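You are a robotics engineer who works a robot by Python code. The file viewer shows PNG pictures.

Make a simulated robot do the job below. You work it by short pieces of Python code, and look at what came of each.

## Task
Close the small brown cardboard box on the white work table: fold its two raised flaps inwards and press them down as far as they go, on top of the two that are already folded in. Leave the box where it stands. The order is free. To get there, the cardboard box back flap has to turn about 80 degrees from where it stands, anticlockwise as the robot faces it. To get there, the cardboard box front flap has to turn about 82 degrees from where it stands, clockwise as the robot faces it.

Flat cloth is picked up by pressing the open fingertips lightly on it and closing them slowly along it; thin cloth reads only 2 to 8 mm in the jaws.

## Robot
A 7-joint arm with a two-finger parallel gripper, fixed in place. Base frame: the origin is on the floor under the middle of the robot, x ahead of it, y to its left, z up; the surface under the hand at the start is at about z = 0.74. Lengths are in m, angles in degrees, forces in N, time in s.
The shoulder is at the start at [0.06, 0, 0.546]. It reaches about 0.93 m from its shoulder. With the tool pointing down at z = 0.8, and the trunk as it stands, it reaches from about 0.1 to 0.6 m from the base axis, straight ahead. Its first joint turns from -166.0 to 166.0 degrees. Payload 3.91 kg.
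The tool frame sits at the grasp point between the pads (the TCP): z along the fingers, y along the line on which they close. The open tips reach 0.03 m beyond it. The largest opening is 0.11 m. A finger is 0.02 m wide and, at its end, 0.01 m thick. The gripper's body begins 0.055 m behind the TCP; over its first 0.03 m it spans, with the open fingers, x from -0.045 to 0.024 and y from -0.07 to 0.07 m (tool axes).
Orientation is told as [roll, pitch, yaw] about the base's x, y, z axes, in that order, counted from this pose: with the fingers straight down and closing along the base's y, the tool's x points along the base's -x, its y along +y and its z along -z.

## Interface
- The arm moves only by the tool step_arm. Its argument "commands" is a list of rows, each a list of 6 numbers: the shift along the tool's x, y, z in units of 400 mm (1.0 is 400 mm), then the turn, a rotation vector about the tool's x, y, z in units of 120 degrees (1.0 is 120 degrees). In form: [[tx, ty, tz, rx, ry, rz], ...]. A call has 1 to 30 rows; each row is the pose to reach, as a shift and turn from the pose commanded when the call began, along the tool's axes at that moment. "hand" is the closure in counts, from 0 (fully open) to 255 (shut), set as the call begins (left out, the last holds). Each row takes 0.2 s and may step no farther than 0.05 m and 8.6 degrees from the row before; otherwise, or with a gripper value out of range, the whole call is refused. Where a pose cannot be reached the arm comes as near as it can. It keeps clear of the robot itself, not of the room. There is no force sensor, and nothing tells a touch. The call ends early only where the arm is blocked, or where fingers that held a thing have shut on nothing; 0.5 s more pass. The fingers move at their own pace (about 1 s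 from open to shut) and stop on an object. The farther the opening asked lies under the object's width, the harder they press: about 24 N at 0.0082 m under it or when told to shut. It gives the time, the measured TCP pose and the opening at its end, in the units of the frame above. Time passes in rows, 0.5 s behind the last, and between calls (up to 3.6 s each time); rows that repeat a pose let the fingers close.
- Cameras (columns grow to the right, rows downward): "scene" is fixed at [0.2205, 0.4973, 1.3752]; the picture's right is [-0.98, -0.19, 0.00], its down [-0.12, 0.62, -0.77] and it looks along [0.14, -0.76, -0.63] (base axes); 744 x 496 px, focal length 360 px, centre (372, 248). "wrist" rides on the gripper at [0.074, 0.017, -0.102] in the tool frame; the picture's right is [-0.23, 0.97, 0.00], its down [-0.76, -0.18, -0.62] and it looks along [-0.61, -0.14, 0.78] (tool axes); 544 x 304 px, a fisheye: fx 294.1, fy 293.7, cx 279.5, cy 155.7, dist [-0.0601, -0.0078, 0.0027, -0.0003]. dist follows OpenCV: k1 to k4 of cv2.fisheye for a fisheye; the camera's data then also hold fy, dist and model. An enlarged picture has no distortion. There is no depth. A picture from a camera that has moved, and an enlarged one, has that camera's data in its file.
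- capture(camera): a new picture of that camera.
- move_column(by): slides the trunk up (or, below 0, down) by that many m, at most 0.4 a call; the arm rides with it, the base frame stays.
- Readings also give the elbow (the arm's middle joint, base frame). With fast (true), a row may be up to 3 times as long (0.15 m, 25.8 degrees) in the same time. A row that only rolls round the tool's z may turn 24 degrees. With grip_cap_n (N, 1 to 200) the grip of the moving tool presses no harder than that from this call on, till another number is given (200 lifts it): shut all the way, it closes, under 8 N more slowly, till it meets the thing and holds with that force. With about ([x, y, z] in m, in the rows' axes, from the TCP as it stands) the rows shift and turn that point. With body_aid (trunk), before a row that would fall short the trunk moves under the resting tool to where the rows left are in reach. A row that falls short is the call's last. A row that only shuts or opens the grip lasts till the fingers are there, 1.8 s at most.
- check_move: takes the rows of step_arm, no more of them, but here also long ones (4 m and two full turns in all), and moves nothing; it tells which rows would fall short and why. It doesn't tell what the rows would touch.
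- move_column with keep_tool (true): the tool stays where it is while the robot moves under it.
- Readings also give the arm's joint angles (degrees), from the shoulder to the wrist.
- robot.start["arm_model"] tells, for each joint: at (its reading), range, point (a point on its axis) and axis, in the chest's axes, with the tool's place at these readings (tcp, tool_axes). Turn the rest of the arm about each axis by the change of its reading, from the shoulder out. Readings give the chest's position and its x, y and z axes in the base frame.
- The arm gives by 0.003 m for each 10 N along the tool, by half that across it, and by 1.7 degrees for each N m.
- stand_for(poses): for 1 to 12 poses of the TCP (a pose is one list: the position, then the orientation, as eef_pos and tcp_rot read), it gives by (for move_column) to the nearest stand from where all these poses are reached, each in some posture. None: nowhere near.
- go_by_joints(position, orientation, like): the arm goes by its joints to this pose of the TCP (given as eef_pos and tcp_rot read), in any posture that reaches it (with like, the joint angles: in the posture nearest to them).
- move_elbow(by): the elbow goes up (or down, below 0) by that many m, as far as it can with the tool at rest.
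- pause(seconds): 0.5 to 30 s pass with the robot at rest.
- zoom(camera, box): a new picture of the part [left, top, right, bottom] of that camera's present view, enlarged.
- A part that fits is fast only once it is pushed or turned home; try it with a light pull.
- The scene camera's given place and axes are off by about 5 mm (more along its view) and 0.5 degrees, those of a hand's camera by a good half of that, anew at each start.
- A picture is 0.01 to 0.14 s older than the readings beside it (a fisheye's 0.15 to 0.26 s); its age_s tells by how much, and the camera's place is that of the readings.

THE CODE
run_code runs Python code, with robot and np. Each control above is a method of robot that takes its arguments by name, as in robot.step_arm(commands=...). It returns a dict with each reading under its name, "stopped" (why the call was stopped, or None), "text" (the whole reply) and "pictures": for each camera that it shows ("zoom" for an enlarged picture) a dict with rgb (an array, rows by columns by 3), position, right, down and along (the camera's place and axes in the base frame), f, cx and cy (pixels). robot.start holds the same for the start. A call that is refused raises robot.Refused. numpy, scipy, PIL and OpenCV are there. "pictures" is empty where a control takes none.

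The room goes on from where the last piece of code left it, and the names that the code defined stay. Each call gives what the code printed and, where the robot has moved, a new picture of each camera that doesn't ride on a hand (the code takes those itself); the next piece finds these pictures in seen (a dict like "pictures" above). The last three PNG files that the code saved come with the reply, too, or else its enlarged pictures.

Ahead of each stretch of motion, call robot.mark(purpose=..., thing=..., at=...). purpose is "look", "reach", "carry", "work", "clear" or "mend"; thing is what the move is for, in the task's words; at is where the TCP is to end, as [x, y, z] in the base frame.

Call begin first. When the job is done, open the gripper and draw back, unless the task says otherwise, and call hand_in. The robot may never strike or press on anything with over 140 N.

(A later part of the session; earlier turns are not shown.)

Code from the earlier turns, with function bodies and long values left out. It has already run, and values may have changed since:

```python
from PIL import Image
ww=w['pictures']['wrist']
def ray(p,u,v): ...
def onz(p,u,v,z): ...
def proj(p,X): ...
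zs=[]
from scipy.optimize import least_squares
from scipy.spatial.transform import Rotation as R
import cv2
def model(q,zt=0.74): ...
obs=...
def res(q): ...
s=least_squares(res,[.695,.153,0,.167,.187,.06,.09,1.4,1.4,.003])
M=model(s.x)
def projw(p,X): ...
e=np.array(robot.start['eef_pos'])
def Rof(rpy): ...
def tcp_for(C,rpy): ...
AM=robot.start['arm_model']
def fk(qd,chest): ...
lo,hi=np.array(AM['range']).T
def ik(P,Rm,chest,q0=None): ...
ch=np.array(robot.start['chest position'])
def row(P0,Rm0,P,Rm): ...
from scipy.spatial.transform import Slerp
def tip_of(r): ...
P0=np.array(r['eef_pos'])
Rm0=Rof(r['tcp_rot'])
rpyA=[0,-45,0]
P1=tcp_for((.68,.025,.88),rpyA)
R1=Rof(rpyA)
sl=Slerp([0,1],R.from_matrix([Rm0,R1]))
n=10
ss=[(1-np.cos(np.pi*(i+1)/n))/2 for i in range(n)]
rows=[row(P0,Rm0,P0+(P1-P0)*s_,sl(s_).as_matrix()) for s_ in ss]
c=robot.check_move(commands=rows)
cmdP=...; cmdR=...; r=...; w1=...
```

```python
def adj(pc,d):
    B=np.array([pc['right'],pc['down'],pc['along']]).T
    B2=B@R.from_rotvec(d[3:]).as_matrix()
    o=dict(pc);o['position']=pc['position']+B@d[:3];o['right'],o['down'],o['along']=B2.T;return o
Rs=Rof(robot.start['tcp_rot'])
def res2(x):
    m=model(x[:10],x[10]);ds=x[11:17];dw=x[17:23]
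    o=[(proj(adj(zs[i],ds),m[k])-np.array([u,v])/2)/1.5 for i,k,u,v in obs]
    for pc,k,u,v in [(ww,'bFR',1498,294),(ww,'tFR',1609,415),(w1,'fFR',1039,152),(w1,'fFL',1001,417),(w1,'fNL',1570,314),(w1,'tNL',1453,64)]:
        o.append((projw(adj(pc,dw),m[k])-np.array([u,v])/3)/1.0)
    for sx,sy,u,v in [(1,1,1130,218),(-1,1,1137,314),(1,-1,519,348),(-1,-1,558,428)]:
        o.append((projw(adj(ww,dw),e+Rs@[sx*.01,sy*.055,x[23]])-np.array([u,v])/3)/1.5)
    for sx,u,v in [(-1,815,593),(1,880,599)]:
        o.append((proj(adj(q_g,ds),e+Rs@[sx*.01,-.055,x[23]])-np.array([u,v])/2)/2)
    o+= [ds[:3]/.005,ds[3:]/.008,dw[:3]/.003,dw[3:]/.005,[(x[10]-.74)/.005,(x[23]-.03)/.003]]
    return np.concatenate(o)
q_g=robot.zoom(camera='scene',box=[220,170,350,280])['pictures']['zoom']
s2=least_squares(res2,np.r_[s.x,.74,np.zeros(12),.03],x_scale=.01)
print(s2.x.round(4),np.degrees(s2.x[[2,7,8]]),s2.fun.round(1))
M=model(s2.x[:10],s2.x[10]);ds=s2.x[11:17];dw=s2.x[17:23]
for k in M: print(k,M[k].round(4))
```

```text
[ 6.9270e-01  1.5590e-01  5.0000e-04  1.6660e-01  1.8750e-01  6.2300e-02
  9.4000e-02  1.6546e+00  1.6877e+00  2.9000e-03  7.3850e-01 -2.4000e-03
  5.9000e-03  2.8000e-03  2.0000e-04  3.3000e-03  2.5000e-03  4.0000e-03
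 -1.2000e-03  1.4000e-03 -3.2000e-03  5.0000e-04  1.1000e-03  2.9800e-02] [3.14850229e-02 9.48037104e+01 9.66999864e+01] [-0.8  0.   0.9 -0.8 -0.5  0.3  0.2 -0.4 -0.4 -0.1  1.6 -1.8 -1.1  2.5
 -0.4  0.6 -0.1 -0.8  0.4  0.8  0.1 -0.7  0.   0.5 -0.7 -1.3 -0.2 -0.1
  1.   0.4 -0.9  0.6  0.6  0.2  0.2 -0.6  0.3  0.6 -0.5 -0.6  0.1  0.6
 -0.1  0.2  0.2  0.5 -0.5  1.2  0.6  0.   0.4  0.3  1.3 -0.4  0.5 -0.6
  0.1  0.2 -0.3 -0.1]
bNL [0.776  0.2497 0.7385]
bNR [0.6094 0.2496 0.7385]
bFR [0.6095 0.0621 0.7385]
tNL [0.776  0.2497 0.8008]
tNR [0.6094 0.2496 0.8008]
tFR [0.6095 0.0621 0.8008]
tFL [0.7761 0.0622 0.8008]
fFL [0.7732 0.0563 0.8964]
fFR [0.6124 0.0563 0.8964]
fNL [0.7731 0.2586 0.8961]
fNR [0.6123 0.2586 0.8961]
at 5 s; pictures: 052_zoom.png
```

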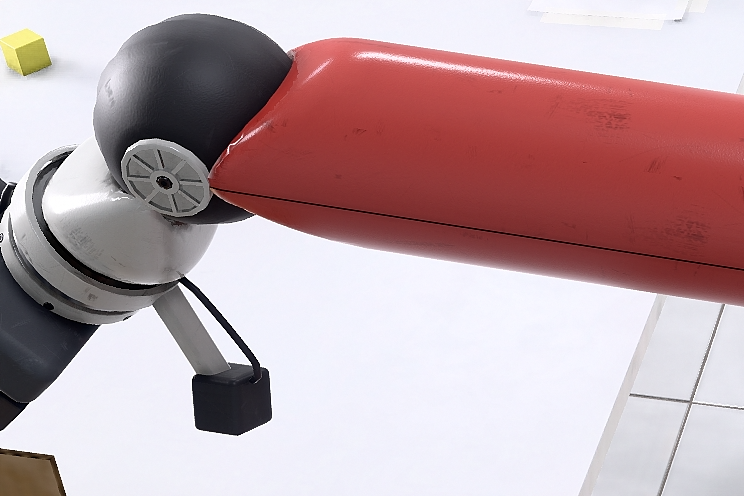

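```python
def go(Cs,rpys=None,**kw):
    global cmdP,cmdR,r
    if rpys is None: rpys=[rpyA]*len(Cs)
    rows=[row(cmdP,cmdR,tcp_for(C,o),Rof(o)) for C,o in zip(Cs,rpys)]
    c=robot.check_move(commands=rows)['text']
    if 'every row is in reach' not in c: print('NOT MOVED',c); return None
    r=robot.step_arm(commands=rows,**kw)
    cmdP,cmdR=tcp_for(Cs[-1],rpys[-1]),Rof(rpys[-1])
    print(r['text'],'\nstopped',r['stopped'],'tip',tip_of(r).round(4),'err',(tip_of(r)-Cs[-1]).round(4))
    return r
def look(tag):
    global wl,ql
    wl=robot.capture(camera='wrist')['pictures']['wrist']
    Image.fromarray(cv2.resize(wl['rgb'],None,fx=3,fy=3,interpolation=cv2.INTER_CUBIC)).save(f'w_{tag}.png')
    ql=robot.zoom(camera='scene',box=[40,250,280,420])['pictures']['zoom']
    Image.fromarray(ql['rgb']).resize((1488,992),Image.LANCZOS).save(f'z_{tag}.png')
def arc(hy,sg,th,rr=.074,x=.68):
    t=np.radians(th); return np.array([x,hy+sg*(rr*np.cos(t)-.0015*np.sin(t)-.008),.8028+rr*np.sin(t)+.0015*np.cos(t)])
Cs=[np.array([.68,.038,.878])]+[arc(.064,1,t) for t in (95,87,78,69,60,51,42,33,25,18,13)]
robot.mark(purpose='work',thing='cardboard box back flap',at=[float(v) for v in tcp_for(Cs[-1],rpyA)])
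go(Cs);look('a')
```

```text
t: 7.5
eef_pos: [0.665, 0.1266, 0.85]
tcp_rot: [0.3, -45.3, -0.4]
grip_width: 0.0002
joint angles: [-12.9, 13.9, 3.1, 79.8, -17.2, 43.2, 23.8]
elbow: [0.1837, 0.0282, 0.9799]
joints allow a turn about the tool's z of: [160.0, -210.0]
trunk travel left (down, up): [-0.181, 0.009]
chest position: [0.0001, 0.0019, 0.6256]
chest axes: [[1.0, 0.0, -0.0019], [0.0, 1.0, -0.0018], [0.0019, 0.0018, 1.0]] 
stopped None tip [0.6793 0.1267 0.8218] err [-0.0007 -0.0011  0.0009]
at 7 s; pictures: scene, w_a.png, z_a.png
```

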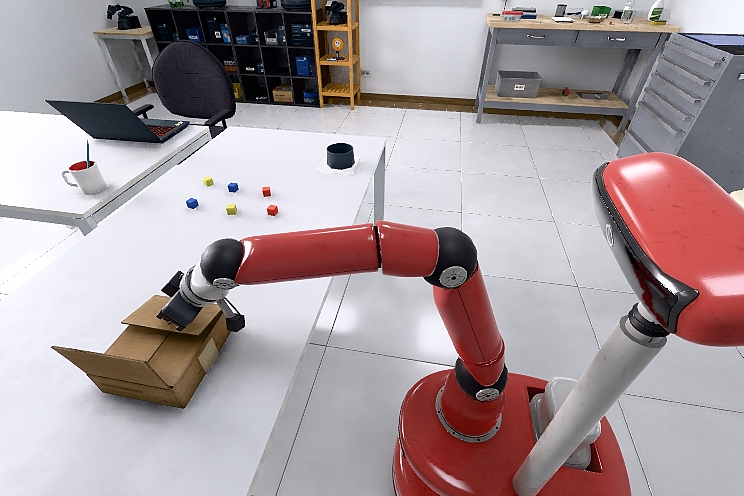

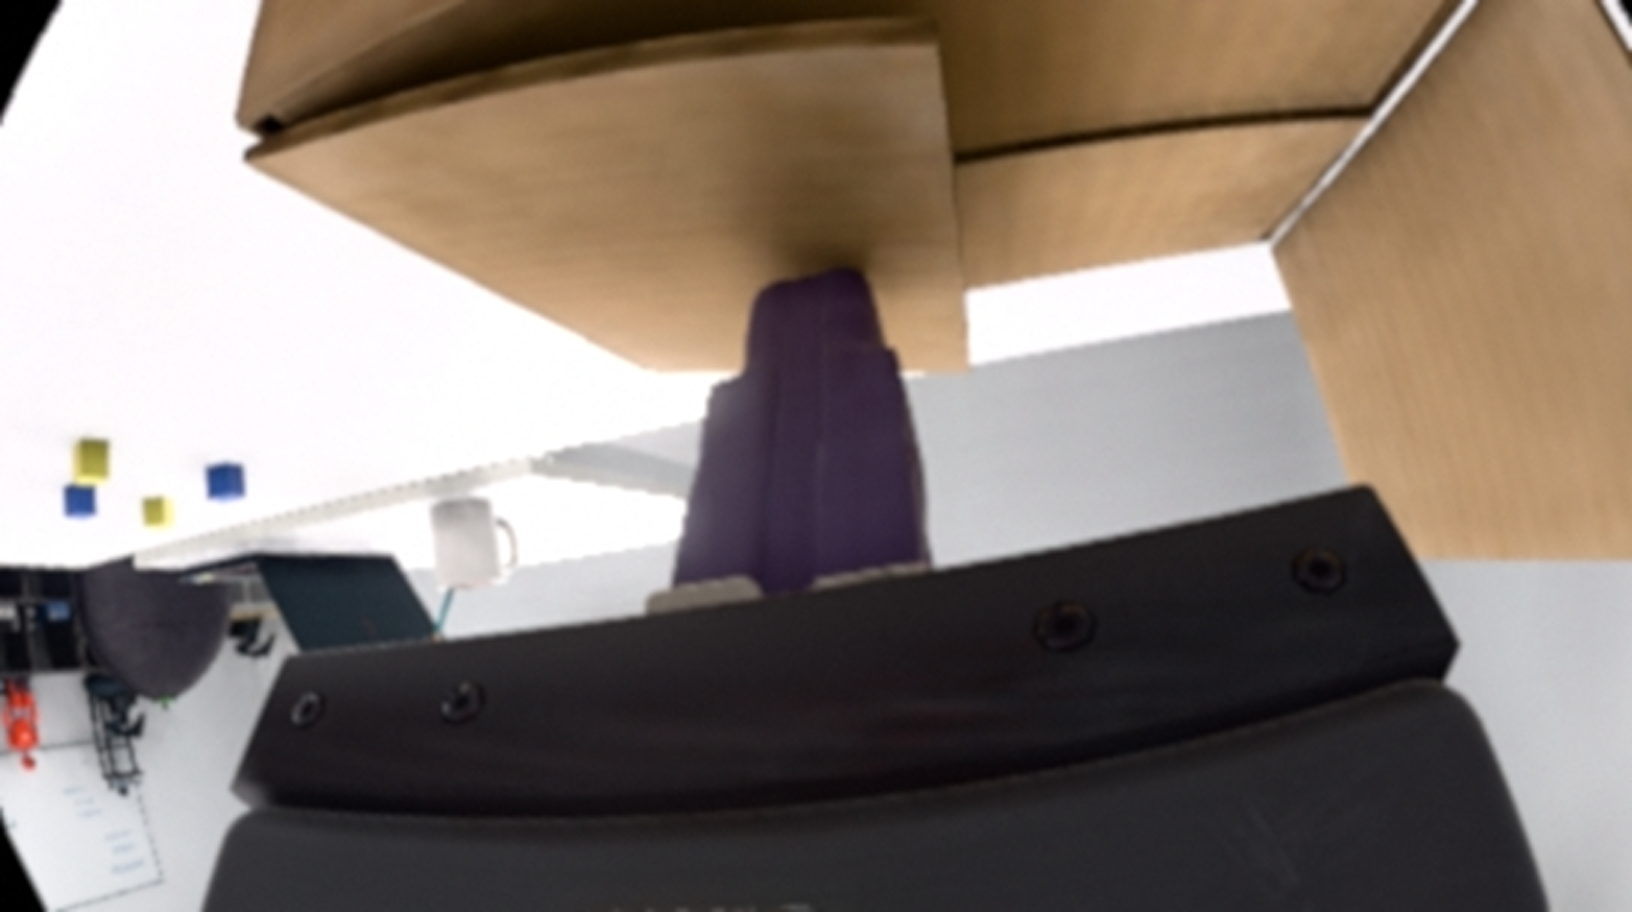

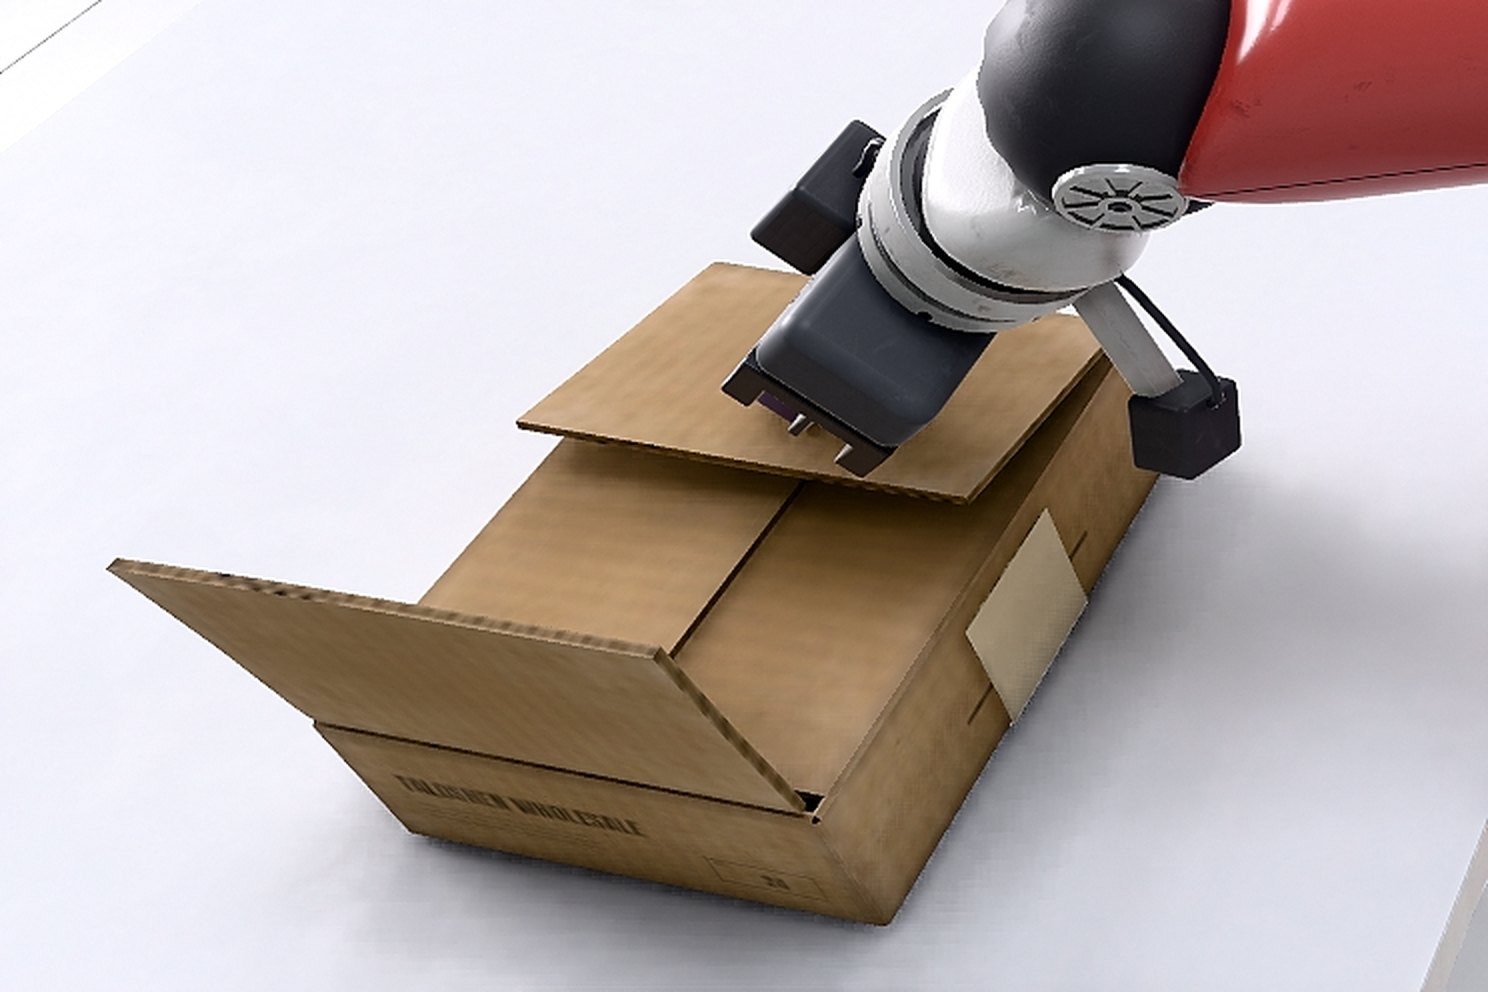

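```python
Cs=[np.array(c) for c in [(.68,.129,.813),(.68,.130,.807),(.68,.130,.803),(.68,.130,.8005)]]
robot.mark(purpose='work',thing='cardboard box back flap',at=[float(v) for v in tcp_for(Cs[-1],rpyA)])
go(Cs);look('b')
```

```text
t: 8.5
eef_pos: [0.665, 0.1277, 0.8358]
tcp_rot: [0.3, -46.0, -0.5]
grip_width: 0.0002
joint angles: [-13.5, 13.8, 2.6, 82.7, -18.5, 40.0, 25.5]
elbow: [0.1845, 0.0287, 0.9826]
joints allow a turn about the tool's z of: [200.0, -210.0]
trunk travel left (down, up): [-0.181, 0.009]
chest position: [0.0003, 0.0011, 0.6264]
chest axes: [[1.0, -0.0001, -0.0004], [0.0001, 1.0, -0.0013], [0.0004, 0.0013, 1.0]] 
stopped None tip [0.6796 0.1277 0.8078] err [-0.0004 -0.0023  0.0073]
at 9 s; pictures: scene, w_b.png, z_b.png
```

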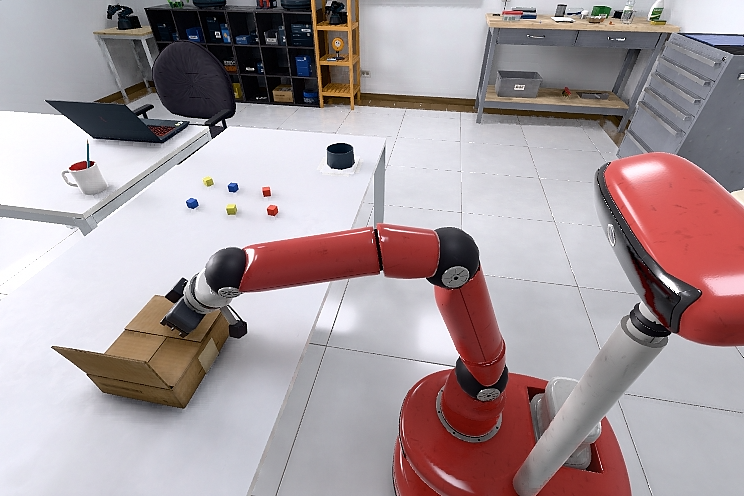

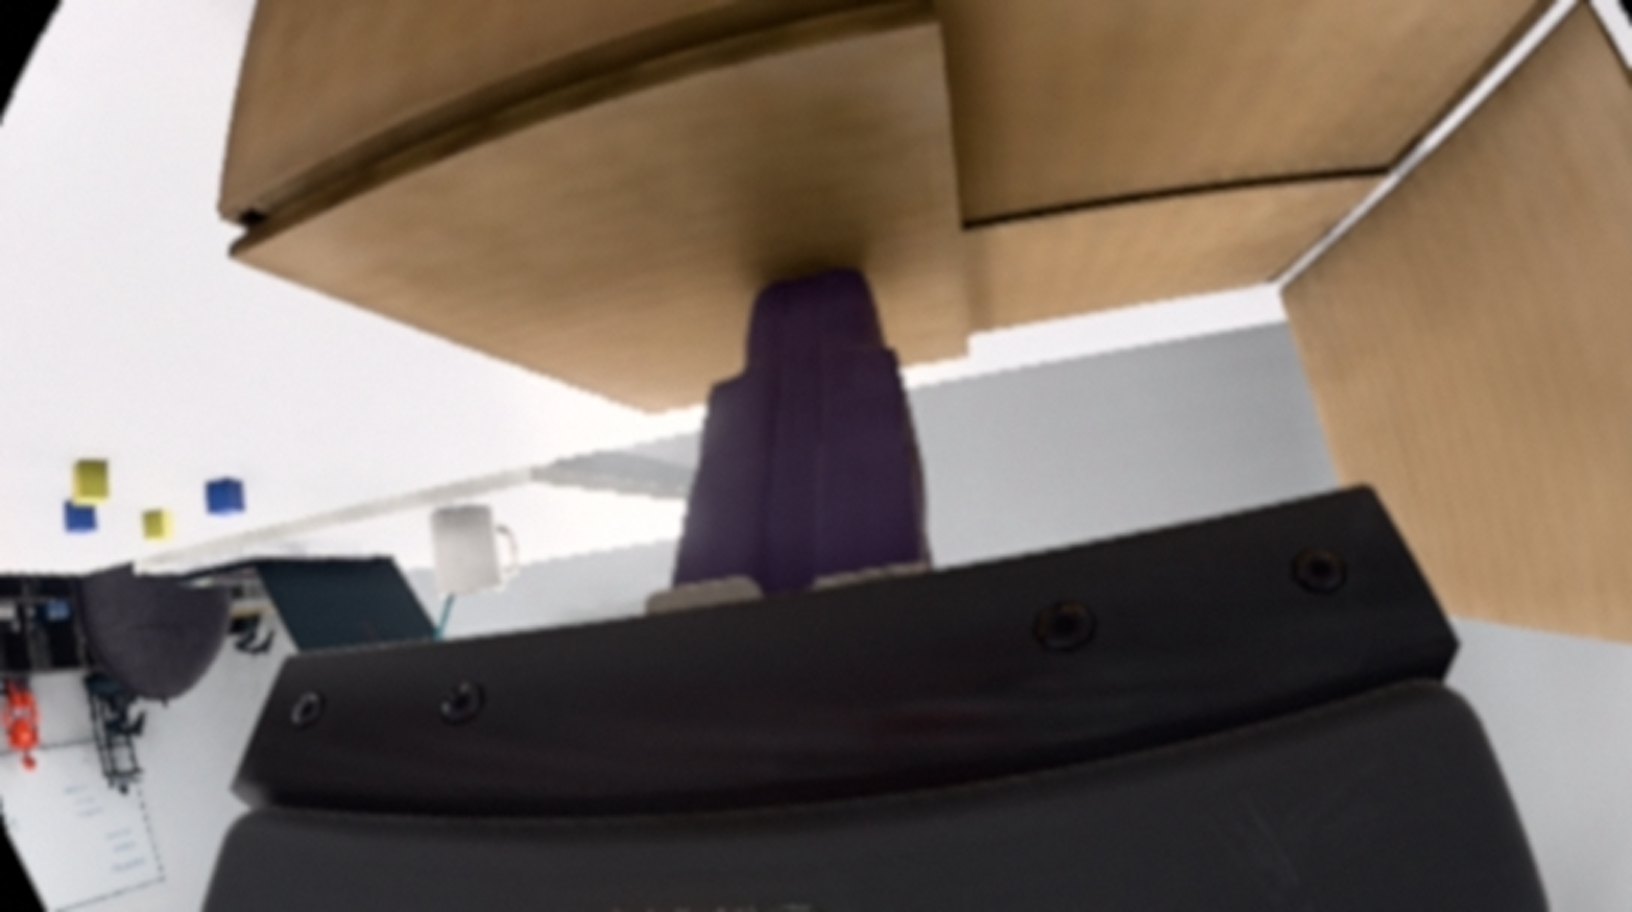

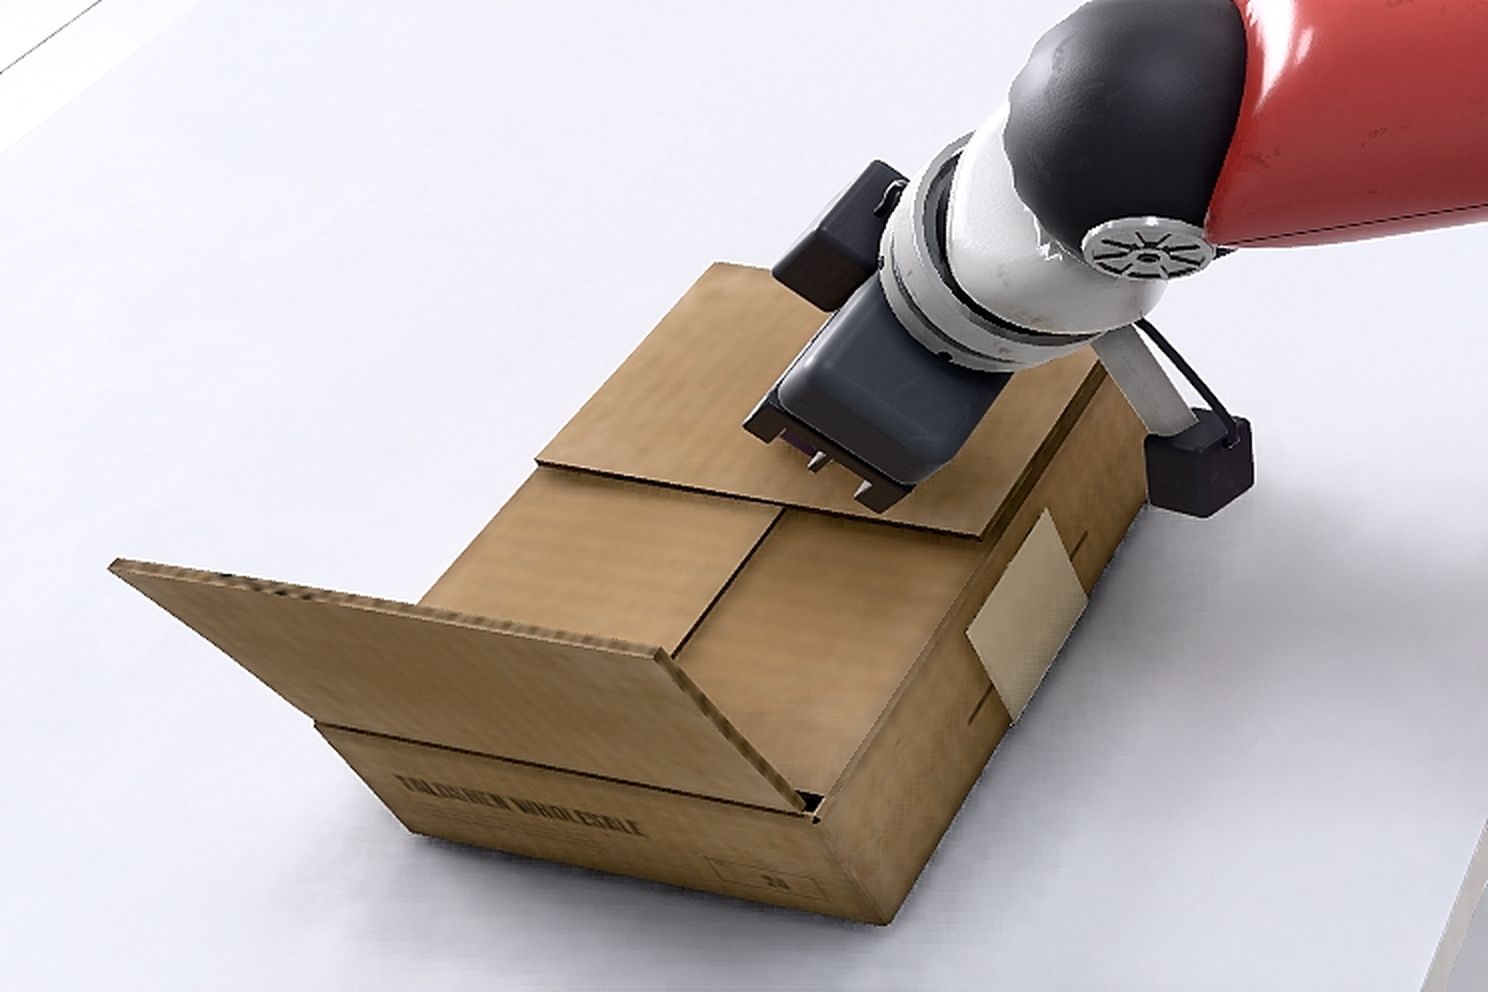

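```python
Cs=[np.array(c) for c in [(.68,.13,.82),(.679,.14,.85),(.677,.163,.88),(.675,.198,.904),(.673,.235,.914),(.672,.266,.914),(.672,.287,.906),(.674,.290,.890),(.676,.286,.879)]]
rpyB=[0,-46,8]
rp=[[0,-45-min(1,i/5),8*min(1,i/5)] for i in range(len(Cs))]
robot.mark(purpose='reach',thing='cardboard box front flap',at=[float(v) for v in tcp_for(Cs[-1],rpyB)])
go(Cs,rp);look('c')
```

```text
t: 11.8
eef_pos: [0.6616, 0.2826, 0.9065]
tcp_rot: [-0.4, -46.2, 8.1]
grip_width: 0.0002
joint angles: [-26.5, 24.2, 6.0, 55.7, -22.6, 58.0, 27.8]
elbow: [0.2259, 0.0875, 0.9536]
joints allow a turn about the tool's z of: [150.0, -210.0]
trunk travel left (down, up): [-0.181, 0.009]
chest position: [0.0015, 0.0019, 0.6261]
chest axes: [[1.0, 0.0, -0.0022], [0.0, 1.0, -0.0025], [0.0022, 0.0025, 1.0]] 
stopped None tip [0.6762 0.2845 0.8785] err [ 0.0002 -0.0015 -0.0005]
at 12 s; pictures: scene, w_c.png, z_c.png
```

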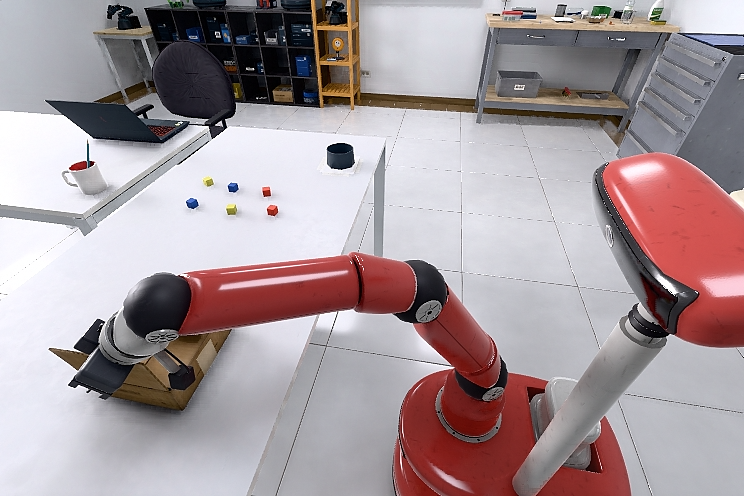

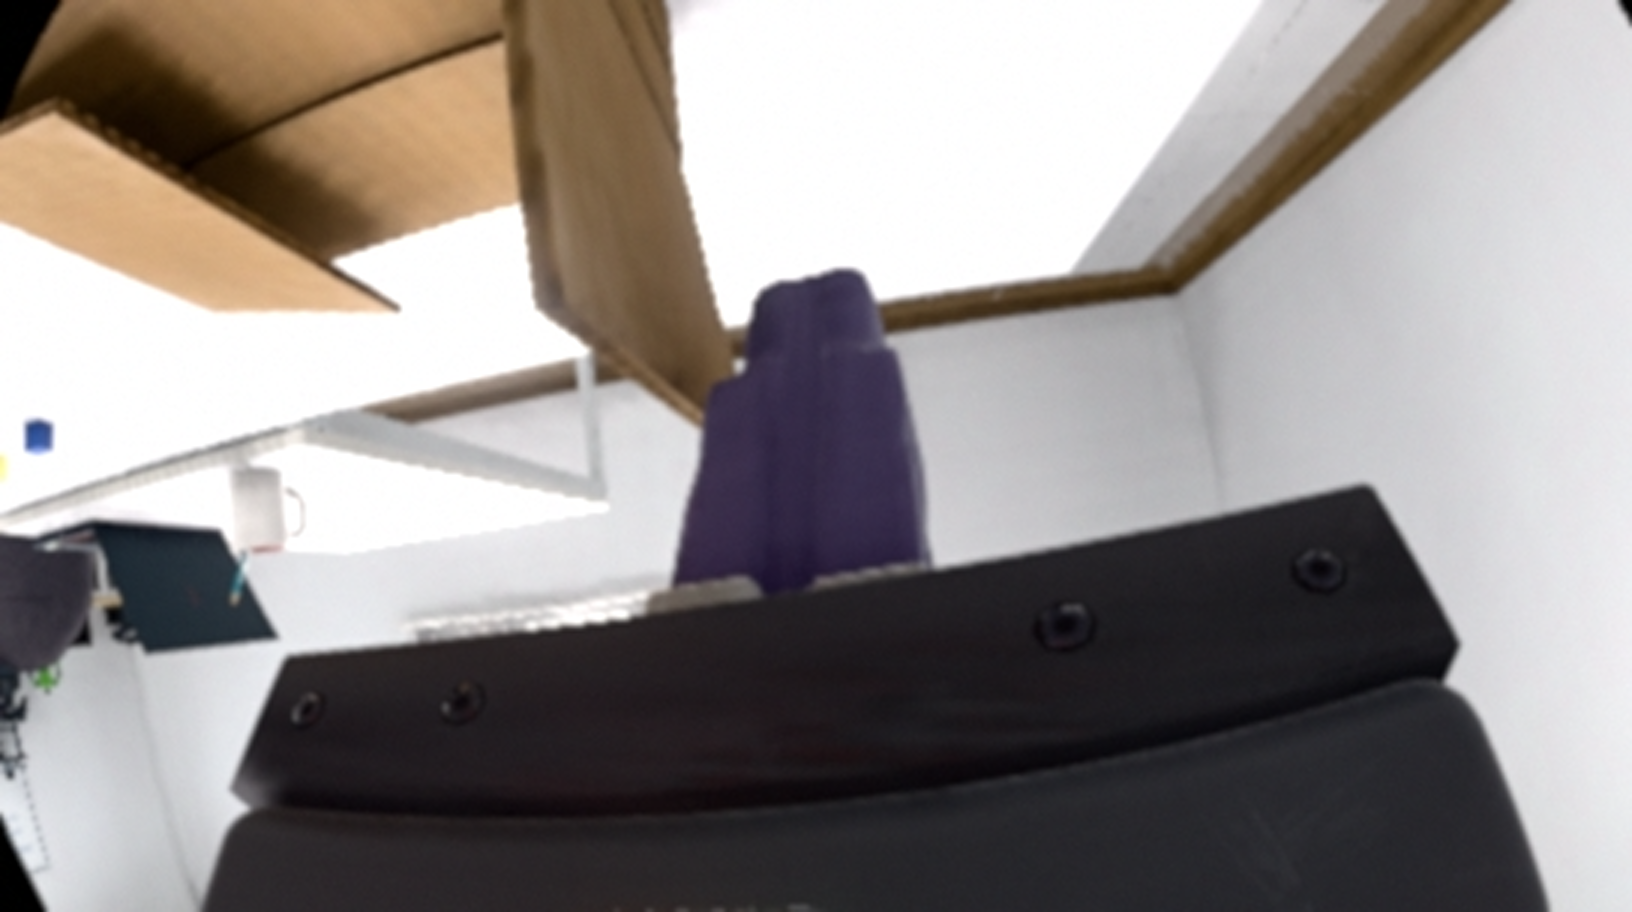

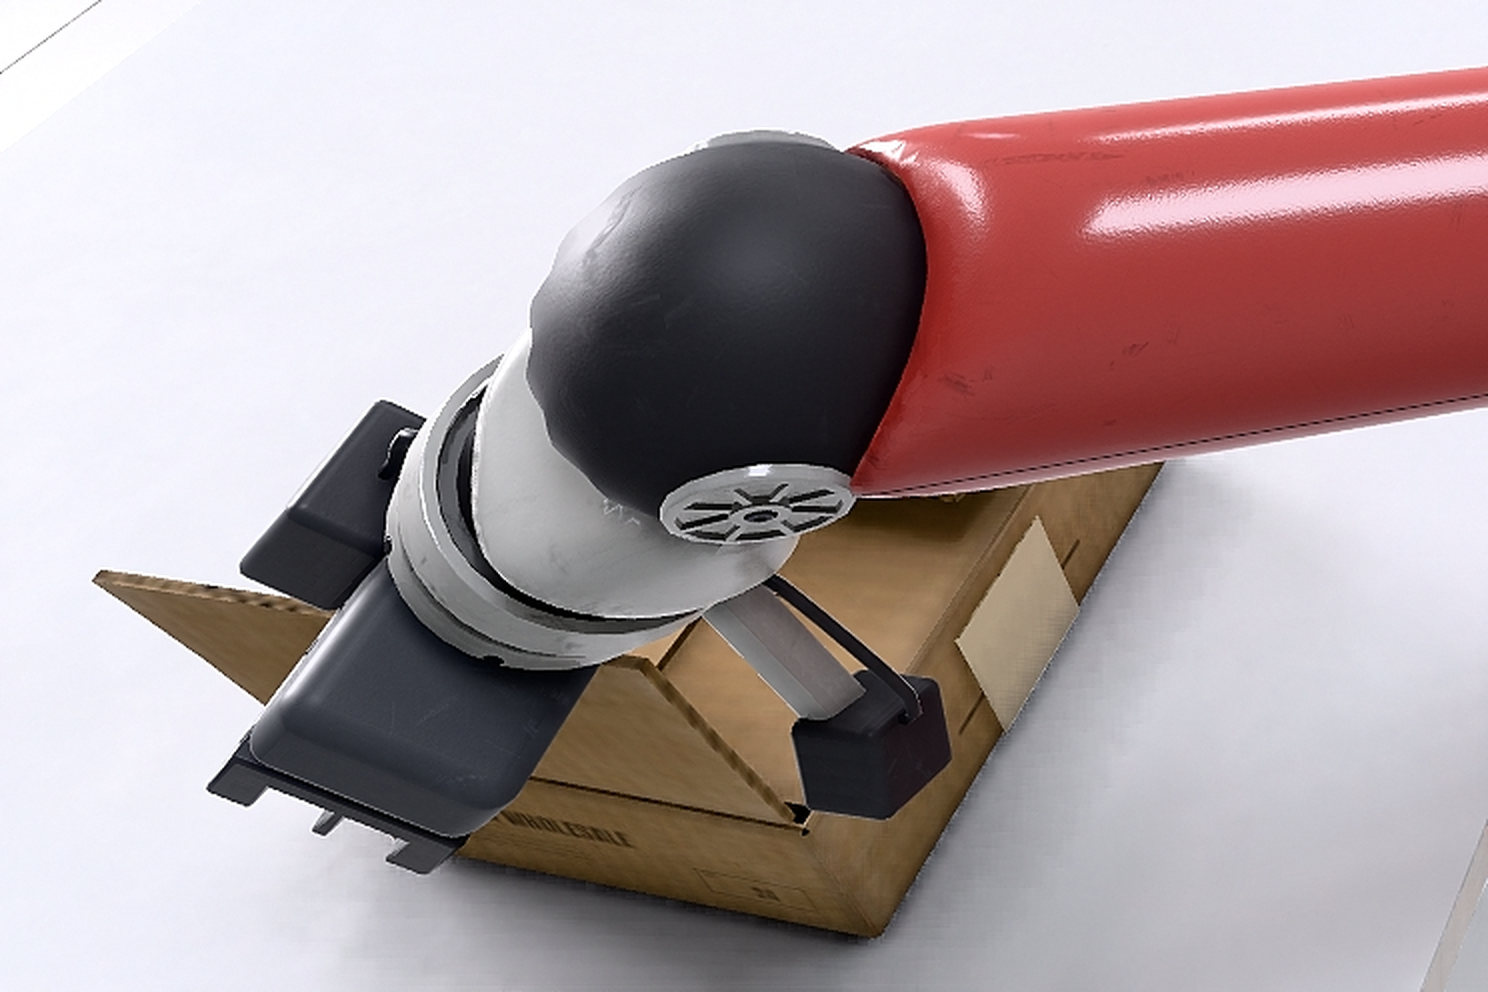

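```python
base=s2.x[:10].copy();zt=s2.x[10]
def fitnow(sobs,wobs,init=(20,96)):
    def mk(x):
        q=base.copy();q[[0,1,2,7,8]]=x;return model(q,zt)
    def f(x):
        m=mk(x)
        o=[(proj(adj(ql,ds),m[k])-np.array([u,v])/2) for k,u,v in sobs]
        o+=[(projw(adj(wl,dw),m[k])-np.array([u,v])/3) for k,u,v in wobs]
        return np.concatenate(o)
    t=least_squares(f,np.r_[base[:3],np.radians(init)],x_scale=.01)
    print('shift',(t.x[:2]-base[:2]).round(4),'yaw,back,front',np.degrees(t.x[2:]).round(1),t.fun.round(1));return mk(t.x)
m=fitnow([('bNR',876,939),('tNR',806,833),('fNL',97,575),('fNR',641,662)],[('fFR',56,105),('fFL',399,309),('fNR',548,305)])
for k in m: print(k,m[k].round(4))
```

```text
shift [0.0022 0.0045] yaw,back,front [ 0.4 16.3 96.2] [-0.2 -0.7 -1.4 -0.6 -0.4 -1.6 -0.3  1.8 -1.1 -0.3  2.2  0.2 -1.3 -2.4]
bNL [0.7777 0.2546 0.7385]
bNR [0.6111 0.2536 0.7385]
bFR [0.6122 0.0661 0.7385]
tNL [0.7777 0.2546 0.8008]
tNR [0.6111 0.2536 0.8008]
tFR [0.6122 0.0661 0.8008]
tFL [0.7788 0.0672 0.8008]
fFL [0.7753 0.1594 0.8291]
fFR [0.6145 0.1584 0.8291]
fNL [0.7747 0.2628 0.8962]
fNR [0.6139 0.2618 0.8962]
at 12 s; pictures: none, as the robot has not moved
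```

```python
def edge(sob,wob=()):
    def f(x):
        o=[]
        for pc,sg,u,v in sob: o.append(proj(adj(pc,ds),[.6928+sg*.0804,x[0],x[1]])-np.array([u,v])/2)
        return np.concatenate(o)
    t=least_squares(f,[.1,.85],x_scale=.01);return t.x,t.fun.round(1)
E0=edge([(zs[0],1,251,117),(zs[0],-1,1026,224)]);Ea=edge([(ql,1,518,425),(ql,-1,968,500)]);Eb=edge([(ql,1,536,461),(ql,-1,980,537)])
print(E0,Ea,Eb)
print('root start',edge([(zs[0],1,408,476),(zs[0],-1,1137,586)]))
Ec=np.array([.1589-.0045,.8291])
for h in ([.064,.8028],[.0635,.8045],[.063,.806]):
    print(h,[(round(np.hypot(*(E-h)),4),round(np.degrees(np.arctan2(*(E-h)[::-1])),1)) for E in (E0[0],Ea[0],Eb[0],Ec)])
```

```text
(array([0.05636511, 0.89619355]), array([-1.1,  0.6,  1.4, -0.5])) (array([0.1528452 , 0.82294815]), array([-0. ,  0.5, -0. , -0.4])) (array([0.15479036, 0.80651251]), array([-0.1,  0.6,  0.1, -0.6]))
root start (array([0.06372414, 0.80504814]), array([-0.2,  0.4,  0.3, -0.4]))
[0.064, 0.8028] [(np.float64(0.0937), np.float64(94.7)), (np.float64(0.0911), np.float64(12.8)), (np.float64(0.0909), np.float64(2.3)), (np.float64(0.0941), np.float64(16.2))]
[0.0635, 0.8045] [(np.float64(0.092), np.float64(94.4)), (np.float64(0.0912), np.float64(11.7)), (np.float64(0.0913), np.float64(1.3)), (np.float64(0.0942), np.float64(15.1))]
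[0.063, 0.806] [(np.float64(0.0904), np.float64(94.2)), (np.float64(0.0914), np.float64(10.7)), (np.float64(0.0918), np.float64(0.3)), (np.float64(0.0943), np.float64(14.2))]
at 12 s; pictures: none, as the robot has not moved
```

```python
Cs=[np.array([.678,.277,.879])]+[arc(.2528,-1,t,x=.682)+[0,0,.002] for t in (96,88,79,70,61,52,43,34,25,17,10)]+[np.array(c) for c in [(.682,.187,.812),(.682,.187,.806),(.682,.187,.8025),(.682,.187,.800)]]
robot.mark(purpose='work',thing='cardboard box front flap',at=[float(v) for v in tcp_for(Cs[-1],rpyB)])
go(Cs,[rpyB]*len(Cs));look('d')
```

```text
t: 15.3
eef_pos: [0.6652, 0.184, 0.8365]
tcp_rot: [-0.2, -47.1, 8.0]
grip_width: 0.0002
joint angles: [-15.4, 15.6, 5.4, 80.8, -16.7, 38.3, 20.9]
elbow: [0.1891, 0.0403, 0.9776]
joints allow a turn about the tool's z of: [200.0, -210.0]
trunk travel left (down, up): [-0.181, 0.009]
chest position: [0.0004, 0.0013, 0.6267]
chest axes: [[1.0, -0.0001, -0.0003], [0.0001, 1.0, -0.0014], [0.0003, 0.0014, 1.0]] 
stopped None tip [0.6802 0.186  0.8088] err [-0.0018 -0.001   0.0088]
at 16 s; pictures: scene, w_d.png, z_d.png
```

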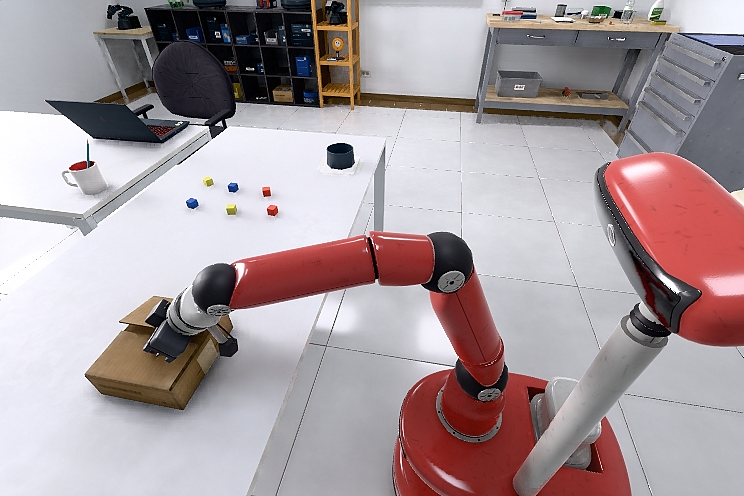

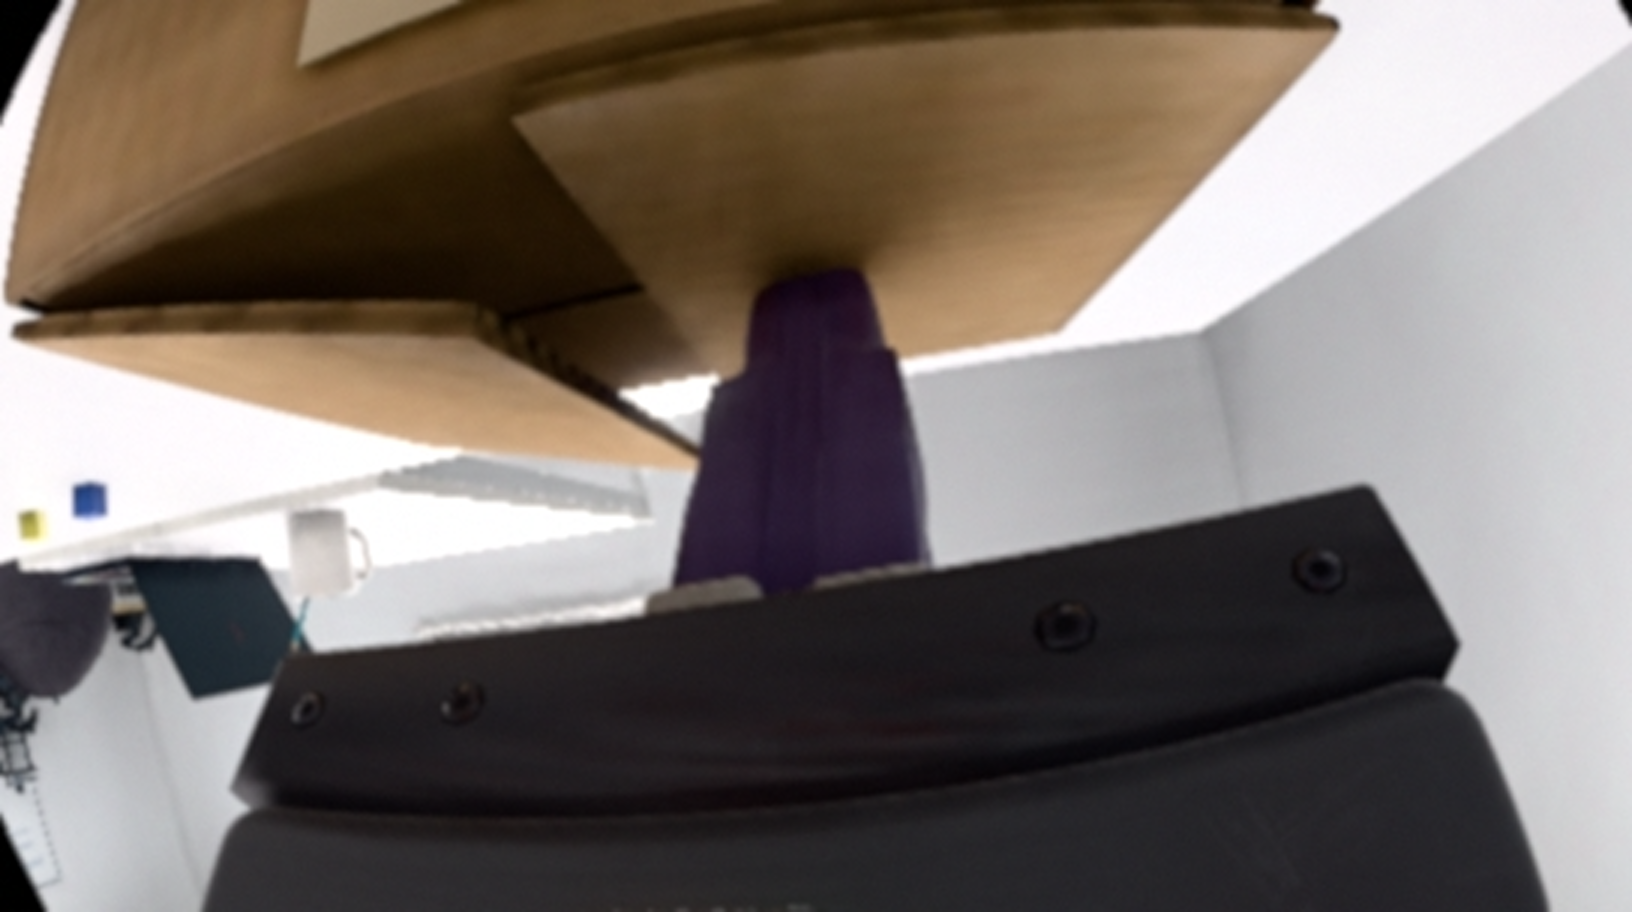

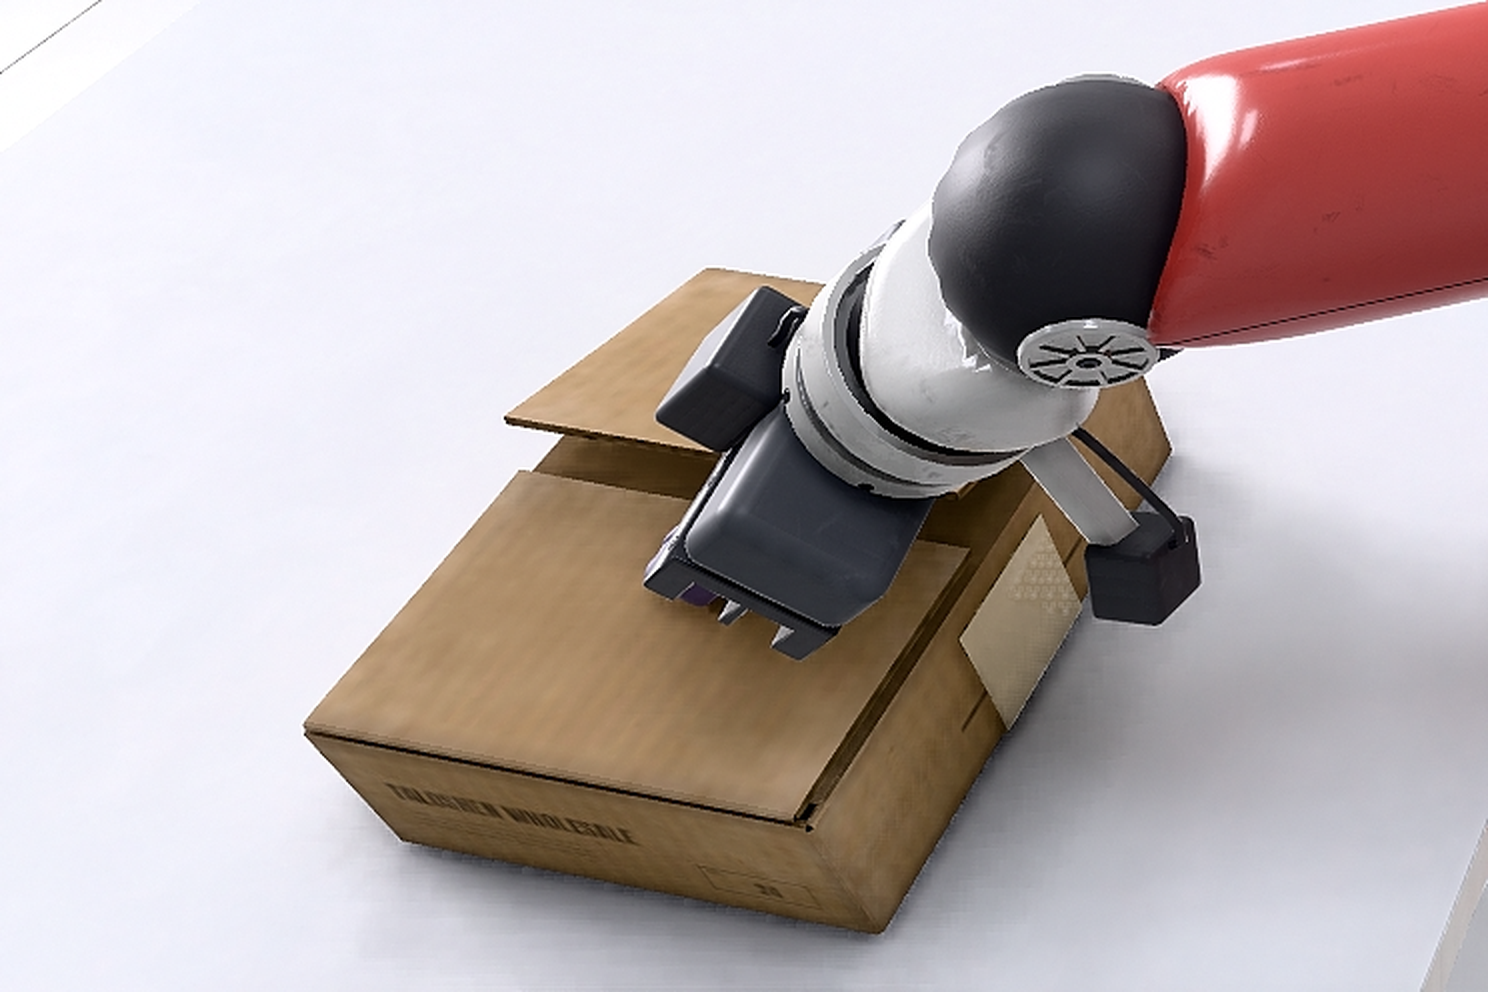

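```python
Cs=[np.array(c) for c in [(.681,.187,.812),(.681,.188,.826),(.678,.189,.845),(.668,.186,.865)]]
robot.mark(purpose='clear',thing='cardboard box front flap',at=[float(v) for v in tcp_for(Cs[-1],rpyB)])
go(Cs,[rpyB]*len(Cs));look('e')
```

```text
t: 17.6
eef_pos: [0.6533, 0.1835, 0.8949]
tcp_rot: [-0.4, -46.1, 8.2]
grip_width: 0.0002
joint angles: [-15.1, 14.7, 6.4, 71.8, -14.5, 48.9, 17.8]
elbow: [0.1839, 0.0371, 0.9791]
joints allow a turn about the tool's z of: [160.0, -200.0]
trunk travel left (down, up): [-0.181, 0.009]
chest position: [0.0014, 0.0017, 0.6259]
chest axes: [[1.0, 0.0, -0.0019], [0.0, 1.0, -0.0019], [0.0019, 0.0019, 1.0]] 
stopped None tip [0.6679 0.1854 0.8669] err [-0.0001 -0.0006  0.0019]
at 18 s; pictures: scene, w_e.png, z_e.png
```

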